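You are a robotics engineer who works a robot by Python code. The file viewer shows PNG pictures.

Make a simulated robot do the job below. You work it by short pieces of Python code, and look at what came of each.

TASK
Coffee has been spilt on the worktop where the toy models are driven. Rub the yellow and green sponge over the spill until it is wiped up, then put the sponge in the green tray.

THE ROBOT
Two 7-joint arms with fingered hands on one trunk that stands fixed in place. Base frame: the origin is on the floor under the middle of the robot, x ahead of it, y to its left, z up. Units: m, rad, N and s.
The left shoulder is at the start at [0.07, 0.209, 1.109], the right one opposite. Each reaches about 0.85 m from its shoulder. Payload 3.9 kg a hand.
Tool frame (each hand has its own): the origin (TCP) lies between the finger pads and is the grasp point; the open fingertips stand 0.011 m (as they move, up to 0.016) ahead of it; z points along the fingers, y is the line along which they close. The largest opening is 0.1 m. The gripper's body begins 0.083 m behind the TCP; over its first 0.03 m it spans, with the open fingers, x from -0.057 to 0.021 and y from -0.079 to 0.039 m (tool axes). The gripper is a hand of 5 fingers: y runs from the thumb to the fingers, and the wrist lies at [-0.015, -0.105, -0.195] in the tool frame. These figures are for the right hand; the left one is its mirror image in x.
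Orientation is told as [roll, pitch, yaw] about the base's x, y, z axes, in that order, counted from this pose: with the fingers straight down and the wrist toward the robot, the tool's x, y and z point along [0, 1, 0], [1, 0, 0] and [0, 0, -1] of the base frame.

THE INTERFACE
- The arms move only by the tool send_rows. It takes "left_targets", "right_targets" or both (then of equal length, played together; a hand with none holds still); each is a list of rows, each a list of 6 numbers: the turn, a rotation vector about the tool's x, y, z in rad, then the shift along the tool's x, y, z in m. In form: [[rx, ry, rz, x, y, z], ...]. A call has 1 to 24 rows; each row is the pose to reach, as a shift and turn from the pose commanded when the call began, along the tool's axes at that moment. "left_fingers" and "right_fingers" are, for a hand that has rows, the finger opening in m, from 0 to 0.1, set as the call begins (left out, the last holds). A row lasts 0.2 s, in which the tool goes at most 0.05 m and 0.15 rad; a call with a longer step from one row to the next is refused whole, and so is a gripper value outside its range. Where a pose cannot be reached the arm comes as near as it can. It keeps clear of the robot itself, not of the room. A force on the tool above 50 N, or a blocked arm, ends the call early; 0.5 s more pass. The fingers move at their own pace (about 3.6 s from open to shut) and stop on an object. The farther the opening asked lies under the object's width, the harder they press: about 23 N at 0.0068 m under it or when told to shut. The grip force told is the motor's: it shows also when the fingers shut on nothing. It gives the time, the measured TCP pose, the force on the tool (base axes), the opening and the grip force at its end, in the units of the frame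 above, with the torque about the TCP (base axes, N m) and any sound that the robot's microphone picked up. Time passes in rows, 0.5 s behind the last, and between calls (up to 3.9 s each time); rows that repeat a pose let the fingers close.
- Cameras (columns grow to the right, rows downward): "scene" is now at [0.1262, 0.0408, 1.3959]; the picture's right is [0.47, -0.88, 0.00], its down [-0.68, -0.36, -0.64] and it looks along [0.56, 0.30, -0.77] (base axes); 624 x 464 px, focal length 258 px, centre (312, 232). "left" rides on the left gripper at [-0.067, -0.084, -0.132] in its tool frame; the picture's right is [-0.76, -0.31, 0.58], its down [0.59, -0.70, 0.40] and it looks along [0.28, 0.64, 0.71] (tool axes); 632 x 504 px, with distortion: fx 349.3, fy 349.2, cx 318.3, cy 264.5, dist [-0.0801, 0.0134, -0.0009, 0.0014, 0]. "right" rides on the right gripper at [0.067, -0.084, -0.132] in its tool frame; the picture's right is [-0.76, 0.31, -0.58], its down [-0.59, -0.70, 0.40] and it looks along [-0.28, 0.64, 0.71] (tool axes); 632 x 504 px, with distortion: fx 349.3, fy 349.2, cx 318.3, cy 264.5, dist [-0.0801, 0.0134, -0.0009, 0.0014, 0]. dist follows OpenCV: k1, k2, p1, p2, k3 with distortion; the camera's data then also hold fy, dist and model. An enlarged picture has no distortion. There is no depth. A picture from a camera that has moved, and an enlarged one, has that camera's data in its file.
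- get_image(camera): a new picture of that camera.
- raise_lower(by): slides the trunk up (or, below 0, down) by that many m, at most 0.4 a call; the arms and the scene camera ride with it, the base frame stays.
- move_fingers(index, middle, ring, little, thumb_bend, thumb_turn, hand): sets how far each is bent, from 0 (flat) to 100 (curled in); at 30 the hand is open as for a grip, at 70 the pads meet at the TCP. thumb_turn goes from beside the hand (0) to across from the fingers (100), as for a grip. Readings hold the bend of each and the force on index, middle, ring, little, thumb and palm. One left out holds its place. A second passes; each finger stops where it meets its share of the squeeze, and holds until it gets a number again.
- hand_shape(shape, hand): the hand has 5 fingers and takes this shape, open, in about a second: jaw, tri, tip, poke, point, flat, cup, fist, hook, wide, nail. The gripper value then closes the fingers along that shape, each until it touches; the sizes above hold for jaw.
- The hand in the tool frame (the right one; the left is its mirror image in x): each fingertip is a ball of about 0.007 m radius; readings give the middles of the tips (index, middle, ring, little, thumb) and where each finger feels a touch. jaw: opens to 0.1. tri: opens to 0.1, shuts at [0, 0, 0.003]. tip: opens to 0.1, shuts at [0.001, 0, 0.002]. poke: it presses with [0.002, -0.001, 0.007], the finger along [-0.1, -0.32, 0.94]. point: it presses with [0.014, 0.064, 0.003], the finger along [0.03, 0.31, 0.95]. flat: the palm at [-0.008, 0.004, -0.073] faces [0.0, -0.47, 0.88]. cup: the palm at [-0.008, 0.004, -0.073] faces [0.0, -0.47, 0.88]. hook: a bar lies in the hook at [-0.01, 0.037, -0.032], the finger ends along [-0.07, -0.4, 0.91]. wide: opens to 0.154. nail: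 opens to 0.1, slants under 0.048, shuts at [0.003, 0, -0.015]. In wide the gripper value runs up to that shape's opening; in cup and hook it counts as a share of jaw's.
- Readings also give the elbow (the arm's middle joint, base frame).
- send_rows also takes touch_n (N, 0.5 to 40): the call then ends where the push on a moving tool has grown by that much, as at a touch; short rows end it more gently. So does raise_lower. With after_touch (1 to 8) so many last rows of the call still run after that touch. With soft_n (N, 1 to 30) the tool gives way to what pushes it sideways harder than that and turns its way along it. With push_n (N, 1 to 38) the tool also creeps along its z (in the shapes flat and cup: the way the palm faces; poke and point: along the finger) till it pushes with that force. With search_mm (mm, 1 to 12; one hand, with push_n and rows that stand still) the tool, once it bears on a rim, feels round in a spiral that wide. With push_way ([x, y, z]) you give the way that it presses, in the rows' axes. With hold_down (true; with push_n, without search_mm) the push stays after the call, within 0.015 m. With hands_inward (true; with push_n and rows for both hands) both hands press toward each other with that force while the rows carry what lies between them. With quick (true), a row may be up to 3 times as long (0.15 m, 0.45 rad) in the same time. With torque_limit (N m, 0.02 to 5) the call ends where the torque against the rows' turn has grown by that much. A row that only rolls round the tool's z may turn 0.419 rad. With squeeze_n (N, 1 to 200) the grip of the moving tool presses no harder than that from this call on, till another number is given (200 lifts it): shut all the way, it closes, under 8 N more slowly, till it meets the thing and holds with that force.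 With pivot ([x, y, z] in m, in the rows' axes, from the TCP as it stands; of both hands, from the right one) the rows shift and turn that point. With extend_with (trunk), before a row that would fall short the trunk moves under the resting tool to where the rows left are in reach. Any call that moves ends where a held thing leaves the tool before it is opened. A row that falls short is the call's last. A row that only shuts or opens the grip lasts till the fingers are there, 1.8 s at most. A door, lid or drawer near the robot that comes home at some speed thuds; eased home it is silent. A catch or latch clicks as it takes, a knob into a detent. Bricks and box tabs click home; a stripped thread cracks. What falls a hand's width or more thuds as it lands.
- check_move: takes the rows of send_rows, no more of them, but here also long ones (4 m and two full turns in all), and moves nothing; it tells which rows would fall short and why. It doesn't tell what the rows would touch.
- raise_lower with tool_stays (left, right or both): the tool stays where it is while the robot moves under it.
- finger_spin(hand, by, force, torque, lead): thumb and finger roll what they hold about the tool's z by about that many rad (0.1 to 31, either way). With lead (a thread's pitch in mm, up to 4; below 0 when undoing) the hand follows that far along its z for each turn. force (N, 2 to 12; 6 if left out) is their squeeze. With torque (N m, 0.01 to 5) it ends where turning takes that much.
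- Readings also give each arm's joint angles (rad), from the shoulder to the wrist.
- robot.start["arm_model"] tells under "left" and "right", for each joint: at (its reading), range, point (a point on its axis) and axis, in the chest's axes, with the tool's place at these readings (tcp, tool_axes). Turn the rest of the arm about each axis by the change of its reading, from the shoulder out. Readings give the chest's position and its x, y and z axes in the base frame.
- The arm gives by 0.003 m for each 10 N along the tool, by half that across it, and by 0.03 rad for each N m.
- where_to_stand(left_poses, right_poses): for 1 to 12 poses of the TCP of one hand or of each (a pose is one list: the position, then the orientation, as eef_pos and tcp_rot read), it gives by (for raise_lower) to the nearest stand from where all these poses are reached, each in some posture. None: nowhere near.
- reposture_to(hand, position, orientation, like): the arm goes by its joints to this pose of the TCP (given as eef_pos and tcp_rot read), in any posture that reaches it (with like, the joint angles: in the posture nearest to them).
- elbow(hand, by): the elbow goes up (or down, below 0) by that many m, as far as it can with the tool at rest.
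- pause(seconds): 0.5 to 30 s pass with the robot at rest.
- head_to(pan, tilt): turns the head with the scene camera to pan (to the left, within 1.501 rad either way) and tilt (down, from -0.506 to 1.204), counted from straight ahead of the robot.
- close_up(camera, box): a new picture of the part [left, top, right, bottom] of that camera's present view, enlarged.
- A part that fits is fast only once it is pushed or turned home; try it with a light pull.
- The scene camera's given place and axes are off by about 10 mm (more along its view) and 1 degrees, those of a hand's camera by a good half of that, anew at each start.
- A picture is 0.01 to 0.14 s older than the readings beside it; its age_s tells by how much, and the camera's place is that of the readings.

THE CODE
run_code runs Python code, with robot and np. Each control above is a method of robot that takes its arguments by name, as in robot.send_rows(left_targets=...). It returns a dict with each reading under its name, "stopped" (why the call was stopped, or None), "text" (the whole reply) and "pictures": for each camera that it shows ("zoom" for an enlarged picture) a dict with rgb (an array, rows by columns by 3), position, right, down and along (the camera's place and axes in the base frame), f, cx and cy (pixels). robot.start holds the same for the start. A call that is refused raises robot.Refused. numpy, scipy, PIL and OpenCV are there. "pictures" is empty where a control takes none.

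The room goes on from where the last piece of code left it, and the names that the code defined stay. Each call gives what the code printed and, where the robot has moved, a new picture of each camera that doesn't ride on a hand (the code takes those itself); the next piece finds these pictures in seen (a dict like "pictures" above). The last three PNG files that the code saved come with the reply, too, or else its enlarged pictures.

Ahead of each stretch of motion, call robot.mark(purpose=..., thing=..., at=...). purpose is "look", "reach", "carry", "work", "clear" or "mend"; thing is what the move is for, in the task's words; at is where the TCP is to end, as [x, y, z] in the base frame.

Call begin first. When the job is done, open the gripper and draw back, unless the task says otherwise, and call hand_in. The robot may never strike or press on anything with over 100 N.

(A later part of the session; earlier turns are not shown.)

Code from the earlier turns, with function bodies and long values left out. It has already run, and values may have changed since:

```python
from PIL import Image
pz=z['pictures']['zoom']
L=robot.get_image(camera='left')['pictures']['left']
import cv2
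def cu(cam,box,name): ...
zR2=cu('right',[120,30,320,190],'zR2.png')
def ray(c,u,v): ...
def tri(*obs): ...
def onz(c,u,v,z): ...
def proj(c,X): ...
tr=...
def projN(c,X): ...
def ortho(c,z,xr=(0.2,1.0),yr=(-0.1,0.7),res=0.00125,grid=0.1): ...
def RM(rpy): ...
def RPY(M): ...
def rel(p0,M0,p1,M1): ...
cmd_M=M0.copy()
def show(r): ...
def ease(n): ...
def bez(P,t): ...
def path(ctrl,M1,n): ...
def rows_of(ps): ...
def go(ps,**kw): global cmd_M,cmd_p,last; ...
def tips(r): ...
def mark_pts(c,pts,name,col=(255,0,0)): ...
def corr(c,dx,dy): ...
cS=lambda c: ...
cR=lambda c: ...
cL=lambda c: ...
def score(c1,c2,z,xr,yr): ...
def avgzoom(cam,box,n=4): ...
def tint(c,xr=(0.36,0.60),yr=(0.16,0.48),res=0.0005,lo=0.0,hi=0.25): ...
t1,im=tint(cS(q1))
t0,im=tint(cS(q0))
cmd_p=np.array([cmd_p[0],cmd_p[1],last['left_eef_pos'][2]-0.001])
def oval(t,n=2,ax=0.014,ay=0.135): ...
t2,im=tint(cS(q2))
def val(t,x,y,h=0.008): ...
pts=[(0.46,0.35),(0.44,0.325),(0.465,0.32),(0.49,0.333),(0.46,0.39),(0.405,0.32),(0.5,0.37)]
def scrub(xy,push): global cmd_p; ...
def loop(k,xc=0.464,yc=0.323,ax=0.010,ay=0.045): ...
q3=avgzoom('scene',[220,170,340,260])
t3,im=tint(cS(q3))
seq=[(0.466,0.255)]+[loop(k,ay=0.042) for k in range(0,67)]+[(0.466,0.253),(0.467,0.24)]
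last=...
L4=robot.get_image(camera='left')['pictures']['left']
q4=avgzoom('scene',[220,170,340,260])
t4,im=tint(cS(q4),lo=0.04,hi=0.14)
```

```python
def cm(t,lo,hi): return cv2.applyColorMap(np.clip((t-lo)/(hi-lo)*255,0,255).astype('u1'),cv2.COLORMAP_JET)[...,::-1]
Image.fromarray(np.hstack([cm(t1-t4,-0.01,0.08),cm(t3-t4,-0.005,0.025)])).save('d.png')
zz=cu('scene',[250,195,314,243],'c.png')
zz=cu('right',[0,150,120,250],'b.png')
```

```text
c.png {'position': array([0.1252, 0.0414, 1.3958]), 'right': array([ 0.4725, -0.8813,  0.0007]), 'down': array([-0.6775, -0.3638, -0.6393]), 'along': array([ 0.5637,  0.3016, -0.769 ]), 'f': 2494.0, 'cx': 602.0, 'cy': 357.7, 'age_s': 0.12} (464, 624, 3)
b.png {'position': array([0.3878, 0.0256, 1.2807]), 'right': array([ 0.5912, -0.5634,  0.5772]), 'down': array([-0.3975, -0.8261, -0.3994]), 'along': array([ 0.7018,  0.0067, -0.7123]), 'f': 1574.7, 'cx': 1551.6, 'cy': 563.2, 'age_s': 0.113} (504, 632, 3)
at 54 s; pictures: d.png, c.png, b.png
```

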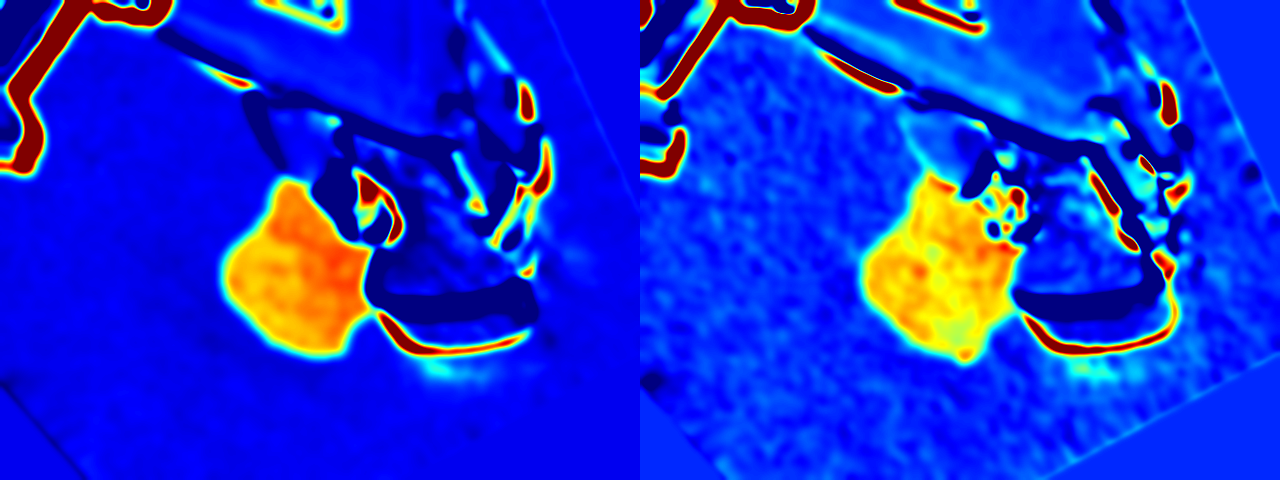

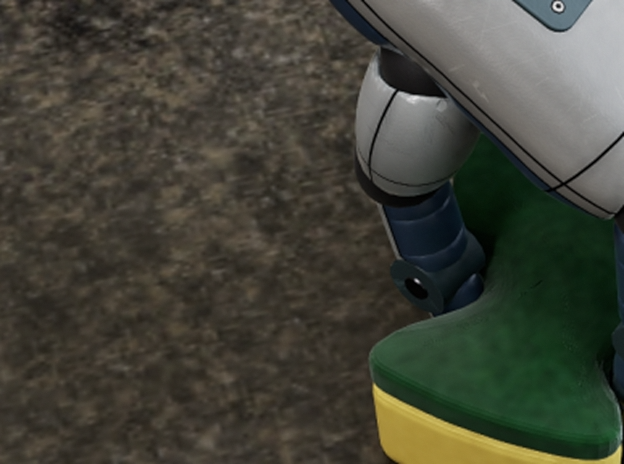

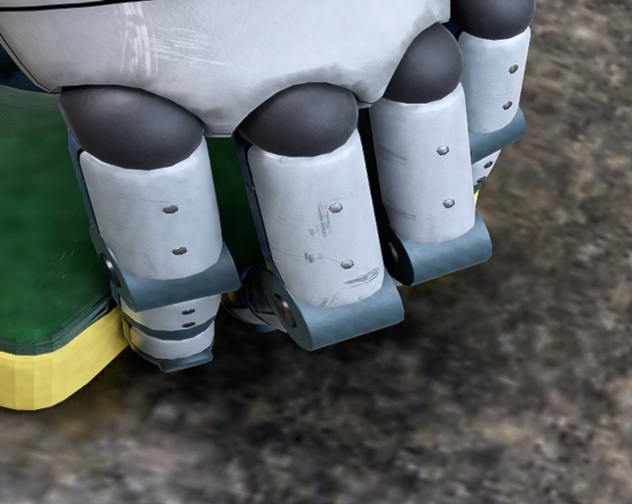

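```python
robot.mark(purpose='work',thing='rub the sponge over the coffee spill',at=[0.467,0.24,0.924])
seq=[(0.466,0.255)]+[loop(k,xc=0.465,yc=0.321,ax=0.014,ay=0.043) for k in range(0,67)]+[(0.466,0.253),(0.467,0.24)]
for part in (seq[:23],seq[23:47],seq[47:]):
    last=scrub(part,7)
    if last['stopped'] is not None or max(last['left_finger forces'])>1: break
L4=robot.get_image(camera='left')['pictures']['left'];Image.fromarray(L4['rgb']).save('a.png')
q5=avgzoom('scene',[220,170,340,260])
t5,im=tint(cS(q5),lo=0.04,hi=0.14);Image.fromarray(im).save('t.png');print(np.array([val(t5,*q) for q in pts]))
Image.fromarray(cm(t4-t5,-0.005,0.015)).save('d.png')
```

```text
None [0.4643, 0.3625, 0.9238] [-0.7, -1.0, 5.3] 0.0251 3.4 [0.0, 0.0, 0.1, 0.0, 0.0, 0.0] [0.9195 0.92   0.9232 0.9351 0.9202] [2.293, 1.374, 0.768, 1.573, 1.841, 1.682, 1.131]
None [0.4642, 0.3629, 0.9236] [-1.3, -2.7, 5.5] 0.0257 2.1 [0.0, 0.1, 0.0, 0.0, 0.0, 0.0] [0.9193 0.9195 0.923  0.9349 0.9199] [2.316, 1.368, 0.738, 1.571, 1.85, 1.679, 1.126]
None [0.468, 0.243, 0.9233] [-0.7, 2.6, 7.1] 0.0287 4.8 [0.0, 0.0, 0.0, 0.1, 0.1, 0.0] [0.9199 0.9186 0.9225 0.9342 0.9196] [2.272, 1.234, 0.782, 1.815, 1.984, 1.353, 1.501]
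[0.0911 0.0909 0.0907 0.0875 0.0893 0.0826 0.0772]
at 70 s; pictures: scene, a.png, t.png, d.png
```

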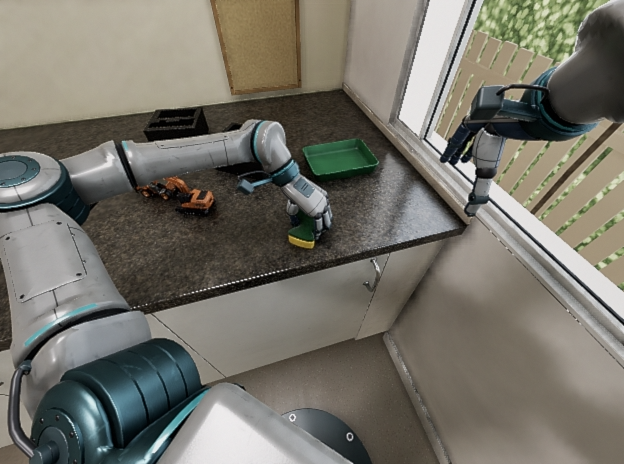

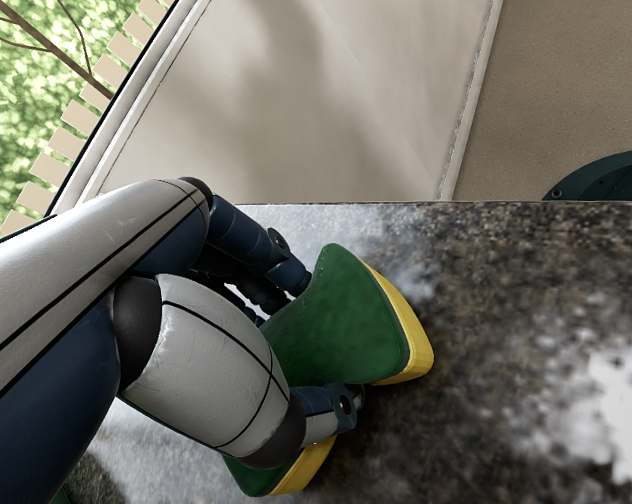

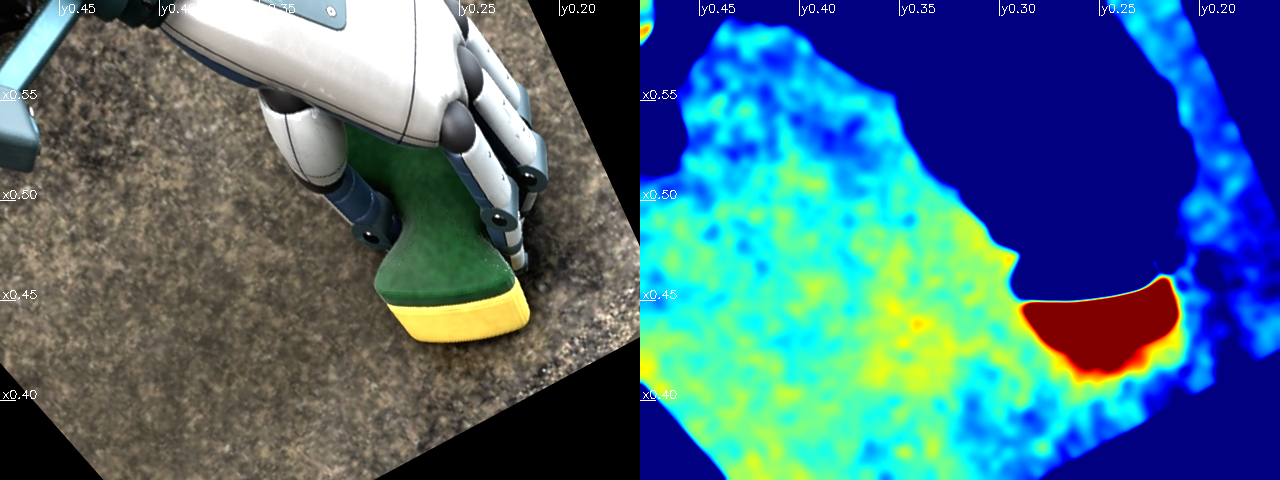

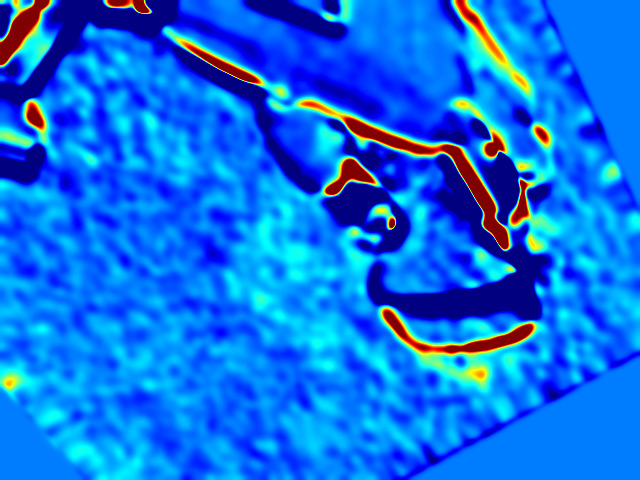

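```python
for z in (0.945,0.95):
    for nm,c,i in (('S',cS(pz),0),('R',cR(zR2),1)):
        C=np.array([onz(c,*tr[k][i],z) for k in tr]);print(z,nm,C[:,:2].ravel(),C.mean(0))
    print('L',onz(cL(L),454,104,z),onz(cL(L),561,126,z))
def wd(p,rpy): 
    w=np.array(p)+RM(rpy)@np.array([0.015,-0.105,-0.195]);return np.linalg.norm(w-[0.07,0.209,1.109])
print('ref',wd([0.735,0.275,1.0],[0,0,-0.8]),wd([0.75,0.283,1.0],[0,0,-0.4]),wd([0.75,0.283,1.0],[0,0,-0.8]))
for pos,rpy in [([0.745,0.294],[0.03,-0.09,-0.62]),([0.745,0.294],[0.08,-0.06,-0.62]),([0.745,0.294],[0.06,-0.08,-0.68]),([0.745,0.294],[0.0,0,-0.55])]:
    ps=path([[0.48,0.24,1.0],[0.62,0.27,1.01],pos+[0.99]],RM(rpy),20)+[(np.array(pos+[0.93]),RM(rpy))]
    c=robot.check_move(left_targets=rows_of(ps));print(pos,rpy,wd(pos+[0.99],rpy),c['text'])
```

```text
0.945 S [0.7451 0.414  0.8806 0.2757 0.7796 0.1783 0.6432 0.3132] [0.7621 0.2953 0.945 ]
0.945 R [0.7429 0.4113 0.8823 0.2758 0.7834 0.1792 0.6487 0.3202] [0.7643 0.2966 0.945 ]
L [0.7508 0.4053 0.945 ] [0.644  0.3054 0.945 ]
0.95 S [0.7382 0.4099 0.8723 0.2731 0.7723 0.1768 0.6375 0.3102] [0.7551 0.2925 0.95  ]
0.95 R [0.7376 0.4055 0.875  0.272  0.7775 0.1769 0.6449 0.3158] [0.7587 0.2926 0.95  ]
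L [0.7447 0.4048 0.95  ] [0.6394 0.3063 0.95  ]
ref 0.6273477478699421 0.6091263749712759 0.6437085898967827
[0.745, 0.294] [0.03, -0.09, -0.62] 0.607069055771606 every row is in reach
left fingertips at the last pose, as now bent (base frame): [[0.761, 0.276, 0.926], [0.768, 0.291, 0.927], [0.777, 0.304, 0.93], [0.784, 0.319, 0.942], [0.725, 0.308, 0.922]]
[0.745, 0.294] [0.08, -0.06, -0.62] 0.6034939703455187 every row is in reach
left fingertips at the last pose, as now bent (base frame): [[0.761, 0.276, 0.925], [0.768, 0.292, 0.927], [0.777, 0.304, 0.931], [0.784, 0.318, 0.944], [0.725, 0.308, 0.923]]
[0.745, 0.294] [0.06, -0.08, -0.68] 0.6096680486737851 every row is in reach
left fingertips at the last pose, as now bent (base frame): [[0.76, 0.275, 0.926], [0.768, 0.29, 0.927], [0.778, 0.303, 0.931], [0.785, 0.316, 0.943], [0.726, 0.309, 0.923]]
[0.745, 0.294] [0.0, 0, -0.55] 0.6173483376114127 every row is in reach
left fingertips at the last pose, as now bent (base frame): [[0.762, 0.277, 0.924], [0.768, 0.293, 0.924], [0.777, 0.307, 0.927], [0.783, 0.321, 0.939], [0.724, 0.306, 0.925]]
at 70 s; pictures: scene
```

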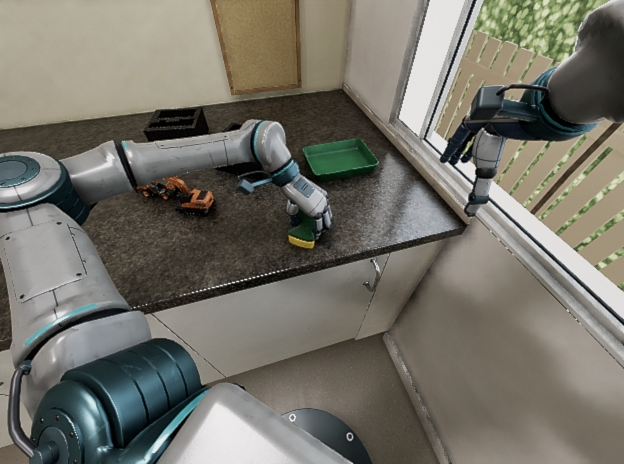

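```python
Mt=RM([0.05,-0.07,-0.66])
ps=path([[0.47,0.24,1.02],[0.63,0.27,1.03],[0.749,0.291,0.992]],Mt,19)
c=robot.check_move(left_targets=rows_of(ps));print(c['text'])
if c['text'].startswith('every row'):
    robot.mark(purpose='carry',thing='sponge to the green tray',at=[0.749,0.291,0.932])
    r=go(ps)
    L5=robot.get_image(camera='left')['pictures']['left'];Image.fromarray(L5['rgb']).save('a.png')
    zR7=cu('right',[0,0,330,260],'b.png')
    q6=avgzoom('scene',[230,170,350,260])
    t6,im=tint(cS(q6),lo=0.02,hi=0.14);Image.fromarray(im).save('t.png');print(np.array([val(t6,*q) for q in pts]))
```

```text
every row is in reach
left fingertips at the last pose, as now bent (base frame): [[0.764, 0.272, 0.988], [0.773, 0.288, 0.988], [0.782, 0.3, 0.992], [0.789, 0.314, 1.005], [0.73, 0.306, 0.985]]
stopped None
time_s 74.1
left_eef_pos [0.7492, 0.2909, 0.9904]
left_tcp_rot [0.052, -0.068, -0.664]
left_force [-0.7, 0.1, 0.4]
left_moment [0.02, -0.02, 0.01]
left_opening 0.026
left_finger_force 1.3
left_finger forces [0.0, 0.1, 0.1, 0.0, 0.0, 0.0]
left_fingertips [[-0.0056, 0.0252, 0.0039], [0.011, 0.0228, 0.005], [0.028, 0.0229, 0.0004], [0.0425, 0.0185, -0.0108], [-0.0002, -0.0249, 0.0038]]
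left_joint angles [1.876, 0.543, 0.977, 0.614, 2.227, 1.152, 1.984]
left_elbow [0.3222, 0.3354, 1.1697]
chest position [-0.0001, 0.0005, 1.1099]
>> left joints allow a turn about the tool's z of: [0.0, -0.524]
b.png {'position': array([0.3885, 0.0252, 1.2804]), 'right': array([ 0.5916, -0.5636,  0.5766]), 'down': array([-0.3978, -0.826 , -0.3993]), 'along': array([ 0.7014,  0.0069, -0.7128]), 'f': 602.3, 'cx': 611.4, 'cy': 508.9, 'age_s': 0.104} (504, 632, 3)
[0.0753 0.0682 0.0683 0.0769 0.0748 0.0703 0.0713]
at 74 s; pictures: scene, a.png, b.png, t.png
```

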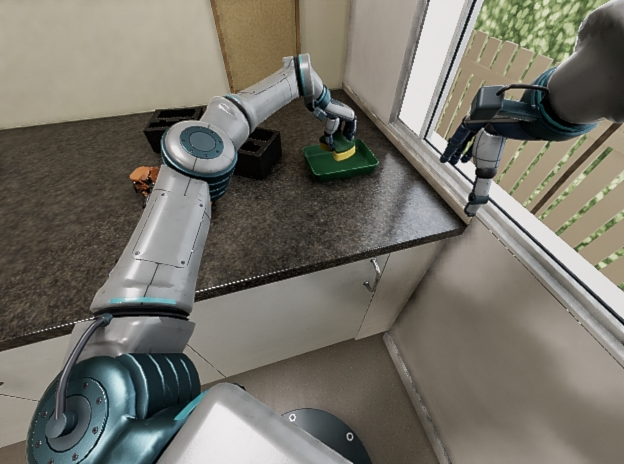

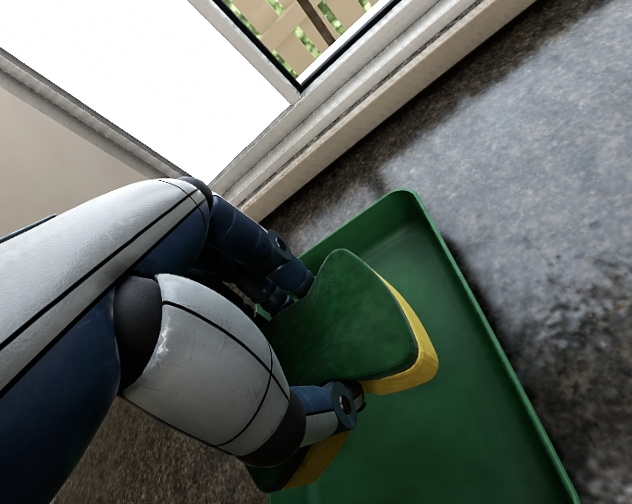

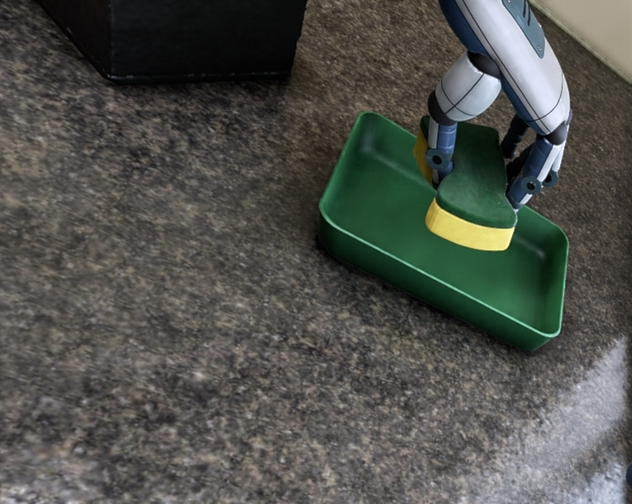

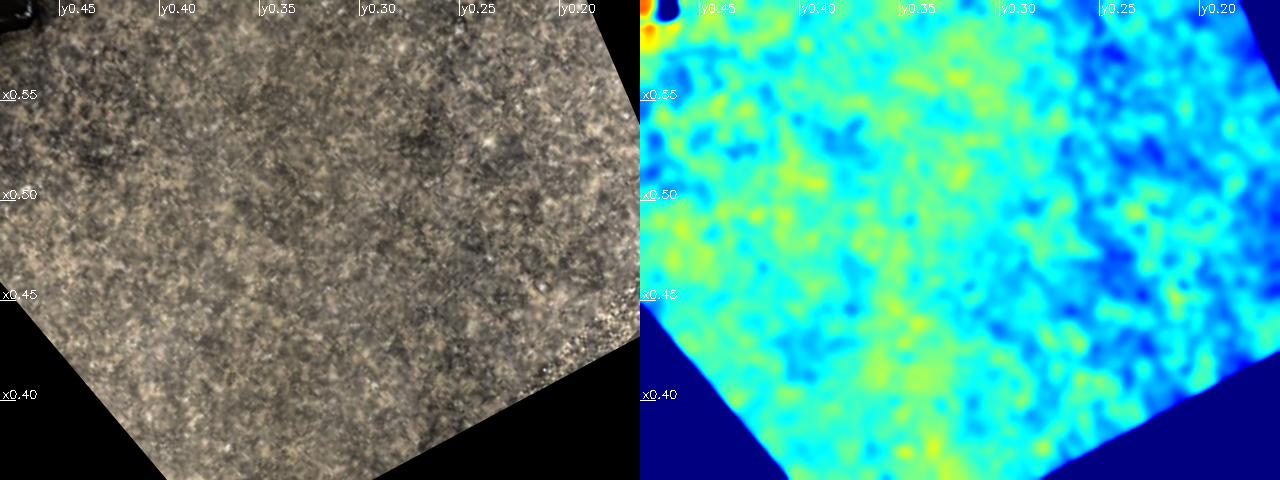

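```python
print(tri((cL(L5),410,192),(cR(zR2),530,432),(cS(pz),521,154)))
n=np.array([0.697,0.717,0]);P=np.array(last['left_eef_pos'])
for z in (0.945,0.95):
    print([round(float((onz(cL(L5),*q,z)-P)@n),4) for q in ((430,220),(500,350),(578,500))])
Mc=RM(last['left_tcp_rot'])
print('sponge near corners',[ (onz(cL(L5),*q,z)-P)@Mc for q,z in (((437,368),0.965),((338,249),1.0),((412,358),1.0))])
print([round(float((Mc@np.array([x,y,0.022]))@n),4) for x in (-0.042,0.053) for y in (-0.036,0.028)])
```

```text
(array([0.7756, 0.1778, 0.947 ]), [0.0043, 0.0036, 0.0007])
[-0.0658, -0.0637, -0.0625]
[-0.0663, -0.0643, -0.0631]
sponge near corners [array([-0.0372, -0.0331,  0.0213]), array([-0.0304,  0.0302, -0.0092]), array([-0.0381, -0.0373, -0.0142])]
[-0.0442, -0.0374, 0.0501, 0.0569]
at 74 s; pictures: none, as the robot has not moved
```

```python
robot.mark(purpose='carry',thing='sponge into the green tray',at=[0.748,0.290,0.932])
ps=[(cmd_p+(np.array([0.748,0.290,0.926])-cmd_p)*t,cmd_M) for t in np.arange(1,15)/14]
r=go(ps,touch_n=2.5)
L6=robot.get_image(camera='left')['pictures']['left'];Image.fromarray(L6['rgb']).save('a.png')
zR8=cu('right',[120,20,320,190],'b.png')
zS8=cu('scene',[290,115,394,195],'c.png')
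```

```text
stopped stopped in row 14 (left hand): the force on the tool changed by as much as was asked; the commanded pose now lies on the row's line, as far along as the tool got
time_s 77.3
left_eef_pos [0.7484, 0.2897, 0.9362]
left_tcp_rot [0.045, -0.065, -0.663]
left_force [-0.3, 1.0, 1.0]
left_moment [0.04, 0.03, -0.02]
left_opening 0.0245
left_finger_force 6.8
left_finger forces [0.0, 0.0, 0.0, 0.0, 0.0, 0.0]
left_fingertips [[-0.0047, 0.0224, 0.0044], [0.0109, 0.0218, 0.0053], [0.028, 0.0248, 0.0007], [0.0434, 0.0189, -0.01], [-0.0017, -0.0215, 0.0035]]
left_joint angles [1.794, 0.576, 1.002, 0.672, 2.246, 1.044, 1.997]
left_elbow [0.3223, 0.3459, 1.1514]
chest position [-0.0001, 0.0004, 1.1098]
>> left joints allow a turn about the tool's z of: [0.175, -0.524]
>> stopped in row 14 (left hand): the force on the tool changed by as much as was asked; the commanded pose now lies on the row's line, as far along as the tool got
b.png {'position': array([0.3885, 0.0251, 1.2804]), 'right': array([ 0.5917, -0.5638,  0.5763]), 'down': array([-0.3979, -0.8258, -0.3995]), 'along': array([ 0.7012,  0.0071, -0.7129]), 'f': 947.5, 'cx': 601.3, 'cy': 707.1, 'age_s': 0.114} (504, 632, 3)
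c.png {'position': array([0.126 , 0.0408, 1.3957]), 'right': array([ 0.4725, -0.8813,  0.0001]), 'down': array([-0.6779, -0.3635, -0.639 ]), 'along': array([ 0.5632,  0.3019, -0.7692]), 'f': 1496.4, 'cx': 138.0, 'cy': 678.6, 'age_s': 0.121} (464, 624, 3)
at 77 s; pictures: scene, a.png, b.png, c.png
```

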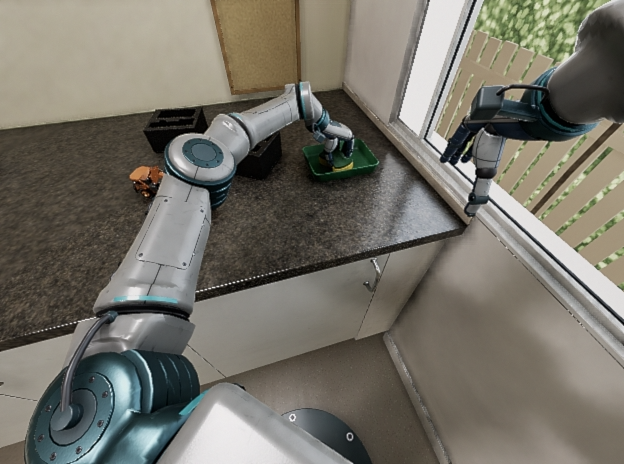

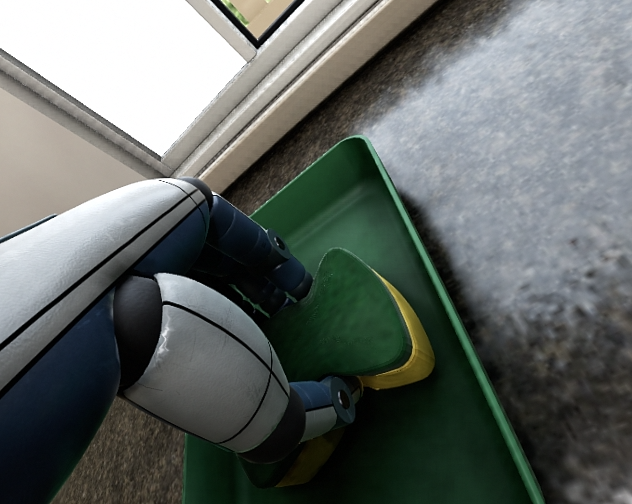

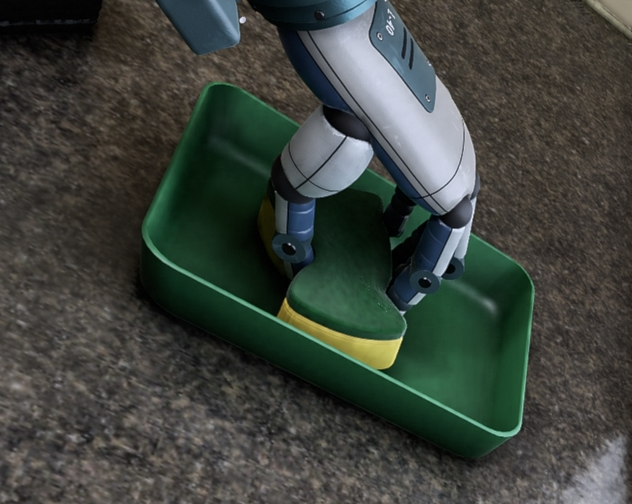

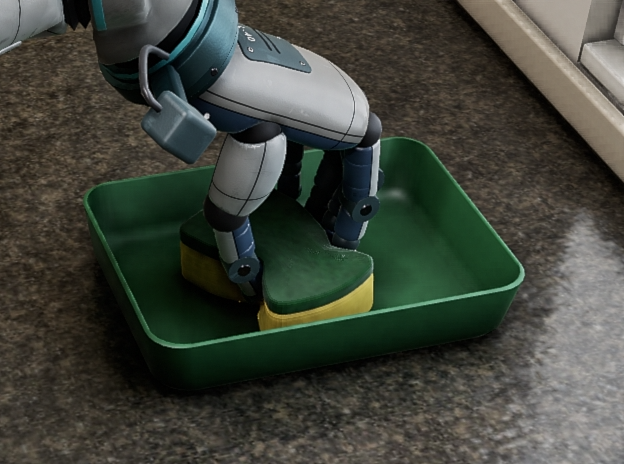

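```python
robot.mark(purpose='clear',thing='sponge in the green tray',at=[0.62,0.29,1.10])
r=go([(cmd_p,cmd_M)],left_fingers=0.082)
zS9=cu('scene',[290,115,394,195],'c0.png')
if r['left_opening']>0.072:
    ps=path([[0.748,0.29,1.03],[0.73,0.29,1.09],[0.62,0.29,1.10]],RM([0,0,-0.6]),13)
    c=robot.check_move(left_targets=rows_of(ps));print(c['text'])
    if c['text'].startswith('every row'): r=go(ps)
zR9=cu('right',[0,0,330,260],'b.png')
zS9=cu('scene',[230,125,400,255],'c.png')
```

```text
stopped None
time_s 78.6
left_eef_pos [0.7486, 0.2896, 0.9358]
left_tcp_rot [0.045, -0.065, -0.663]
left_force [-0.9, -0.4, 0.4]
left_moment [0.0, -0.03, 0.03]
left_opening 0.0773
left_finger_force 0.1
left_finger forces [0.0, 0.0, 0.0, 0.0, 0.0, 0.0]
left_fingertips [[-0.0061, 0.0479, 0.0018], [0.0107, 0.0476, 0.0046], [0.0273, 0.0481, -0.0007], [0.0435, 0.0478, -0.0187], [0.0006, -0.0481, 0.0034]]
left_joint angles [1.794, 0.576, 1.004, 0.672, 2.246, 1.044, 1.997]
left_elbow [0.3223, 0.3459, 1.1514]
chest position [0.0, 0.0004, 1.1099]
>> left_mean force: [0.31, 0.14, 0.24]
>> right_mean force: [0.1, -0.05, 0.0]
>> left joints allow a turn about the tool's z of: [0.175, -0.524]
c0.png {'position': array([0.1262, 0.0408, 1.3957]), 'right': array([ 0.4725, -0.8813,  0.    ]), 'down': array([-0.678 , -0.3635, -0.6389]), 'along': array([ 0.5631,  0.3019, -0.7693]), 'f': 1496.4, 'cx': 138.0, 'cy': 678.6, 'age_s': 0.118} (464, 624, 3)
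every row is in reach
left fingertips at the last pose, as now bent (base frame): [[0.656, 0.258, 1.097], [0.665, 0.272, 1.095], [0.675, 0.286, 1.099], [0.683, 0.299, 1.117], [0.579, 0.318, 1.096]]
stopped None
time_s 81.7
left_eef_pos [0.6199, 0.2898, 1.0991]
left_tcp_rot [0.005, -0.003, -0.601]
left_force [0.0, 0.6, 0.5]
left_moment [-0.01, -0.03, 0.0]
left_opening 0.0768
left_finger_force 0.0
left_finger forces [0.0, 0.0, 0.0, 0.0, 0.0, 0.0]
left_fingertips [[-0.0061, 0.0479, 0.0018], [0.0107, 0.0476, 0.0046], [0.0273, 0.0481, -0.0007], [0.0435, 0.0478, -0.0187], [0.0006, -0.0481, 0.0034]]
left_joint angles [2.452, 0.902, 0.798, 1.34, 1.948, 1.244, 2.4]
left_elbow [0.2131, 0.4189, 1.2464]
chest position [0.0001, 0.0003, 1.1099]
>> left joints allow a turn about the tool's z of: [0.873, -0.349]
b.png {'position': array([0.3896, 0.0256, 1.2794]), 'right': array([ 0.5918, -0.5642,  0.5757]), 'down': array([-0.3981, -0.8256, -0.4   ]), 'along': array([ 0.7009,  0.0075, -0.7131]), 'f': 602.3, 'cx': 611.4, 'cy': 508.9, 'age_s': 0.101} (504, 632, 3)
c.png {'position': array([0.1262, 0.0407, 1.3957]), 'right': array([ 0.4725, -0.8813, -0.0001]), 'down': array([-0.678 , -0.3634, -0.6389]), 'along': array([ 0.5631,  0.3019, -0.7693]), 'f': 920.9, 'cx': 301.3, 'cy': 381.9, 'age_s': 0.108} (464, 624, 3)
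at 82 s; pictures: scene, c0.png, b.png, c.png
```

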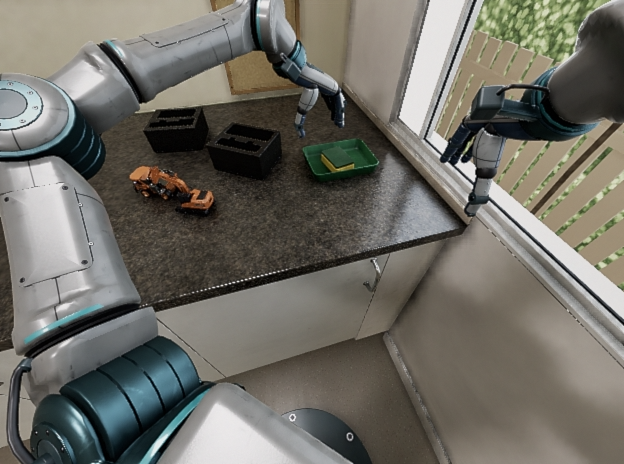

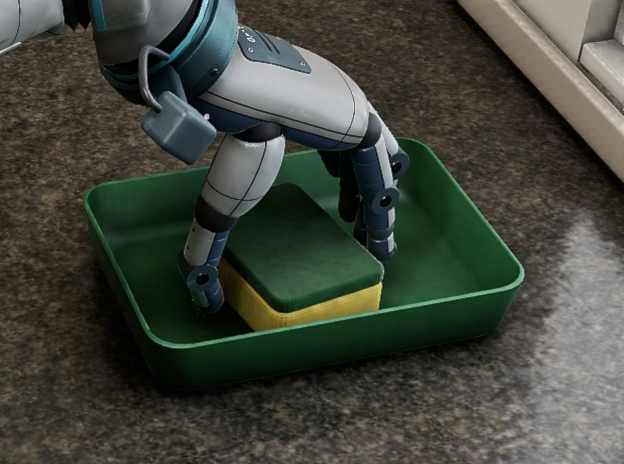

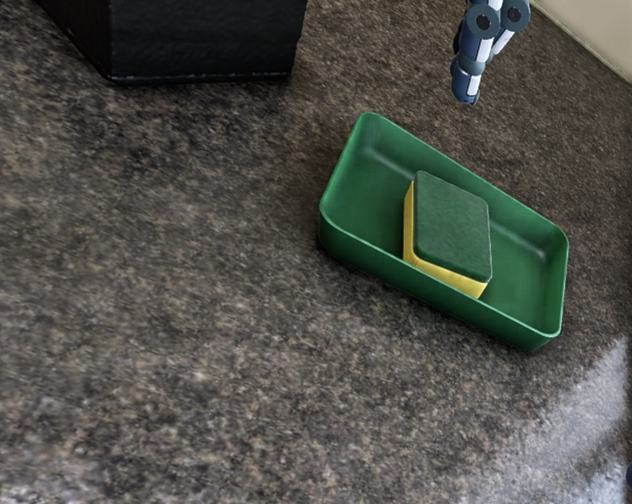

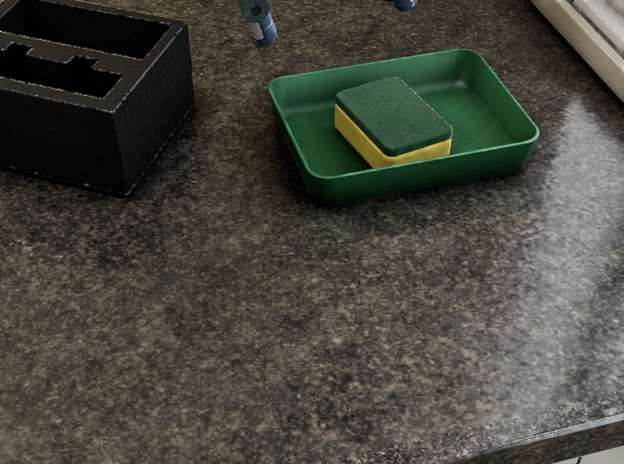

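Request:
hand_in()

```text
Handed in.
```

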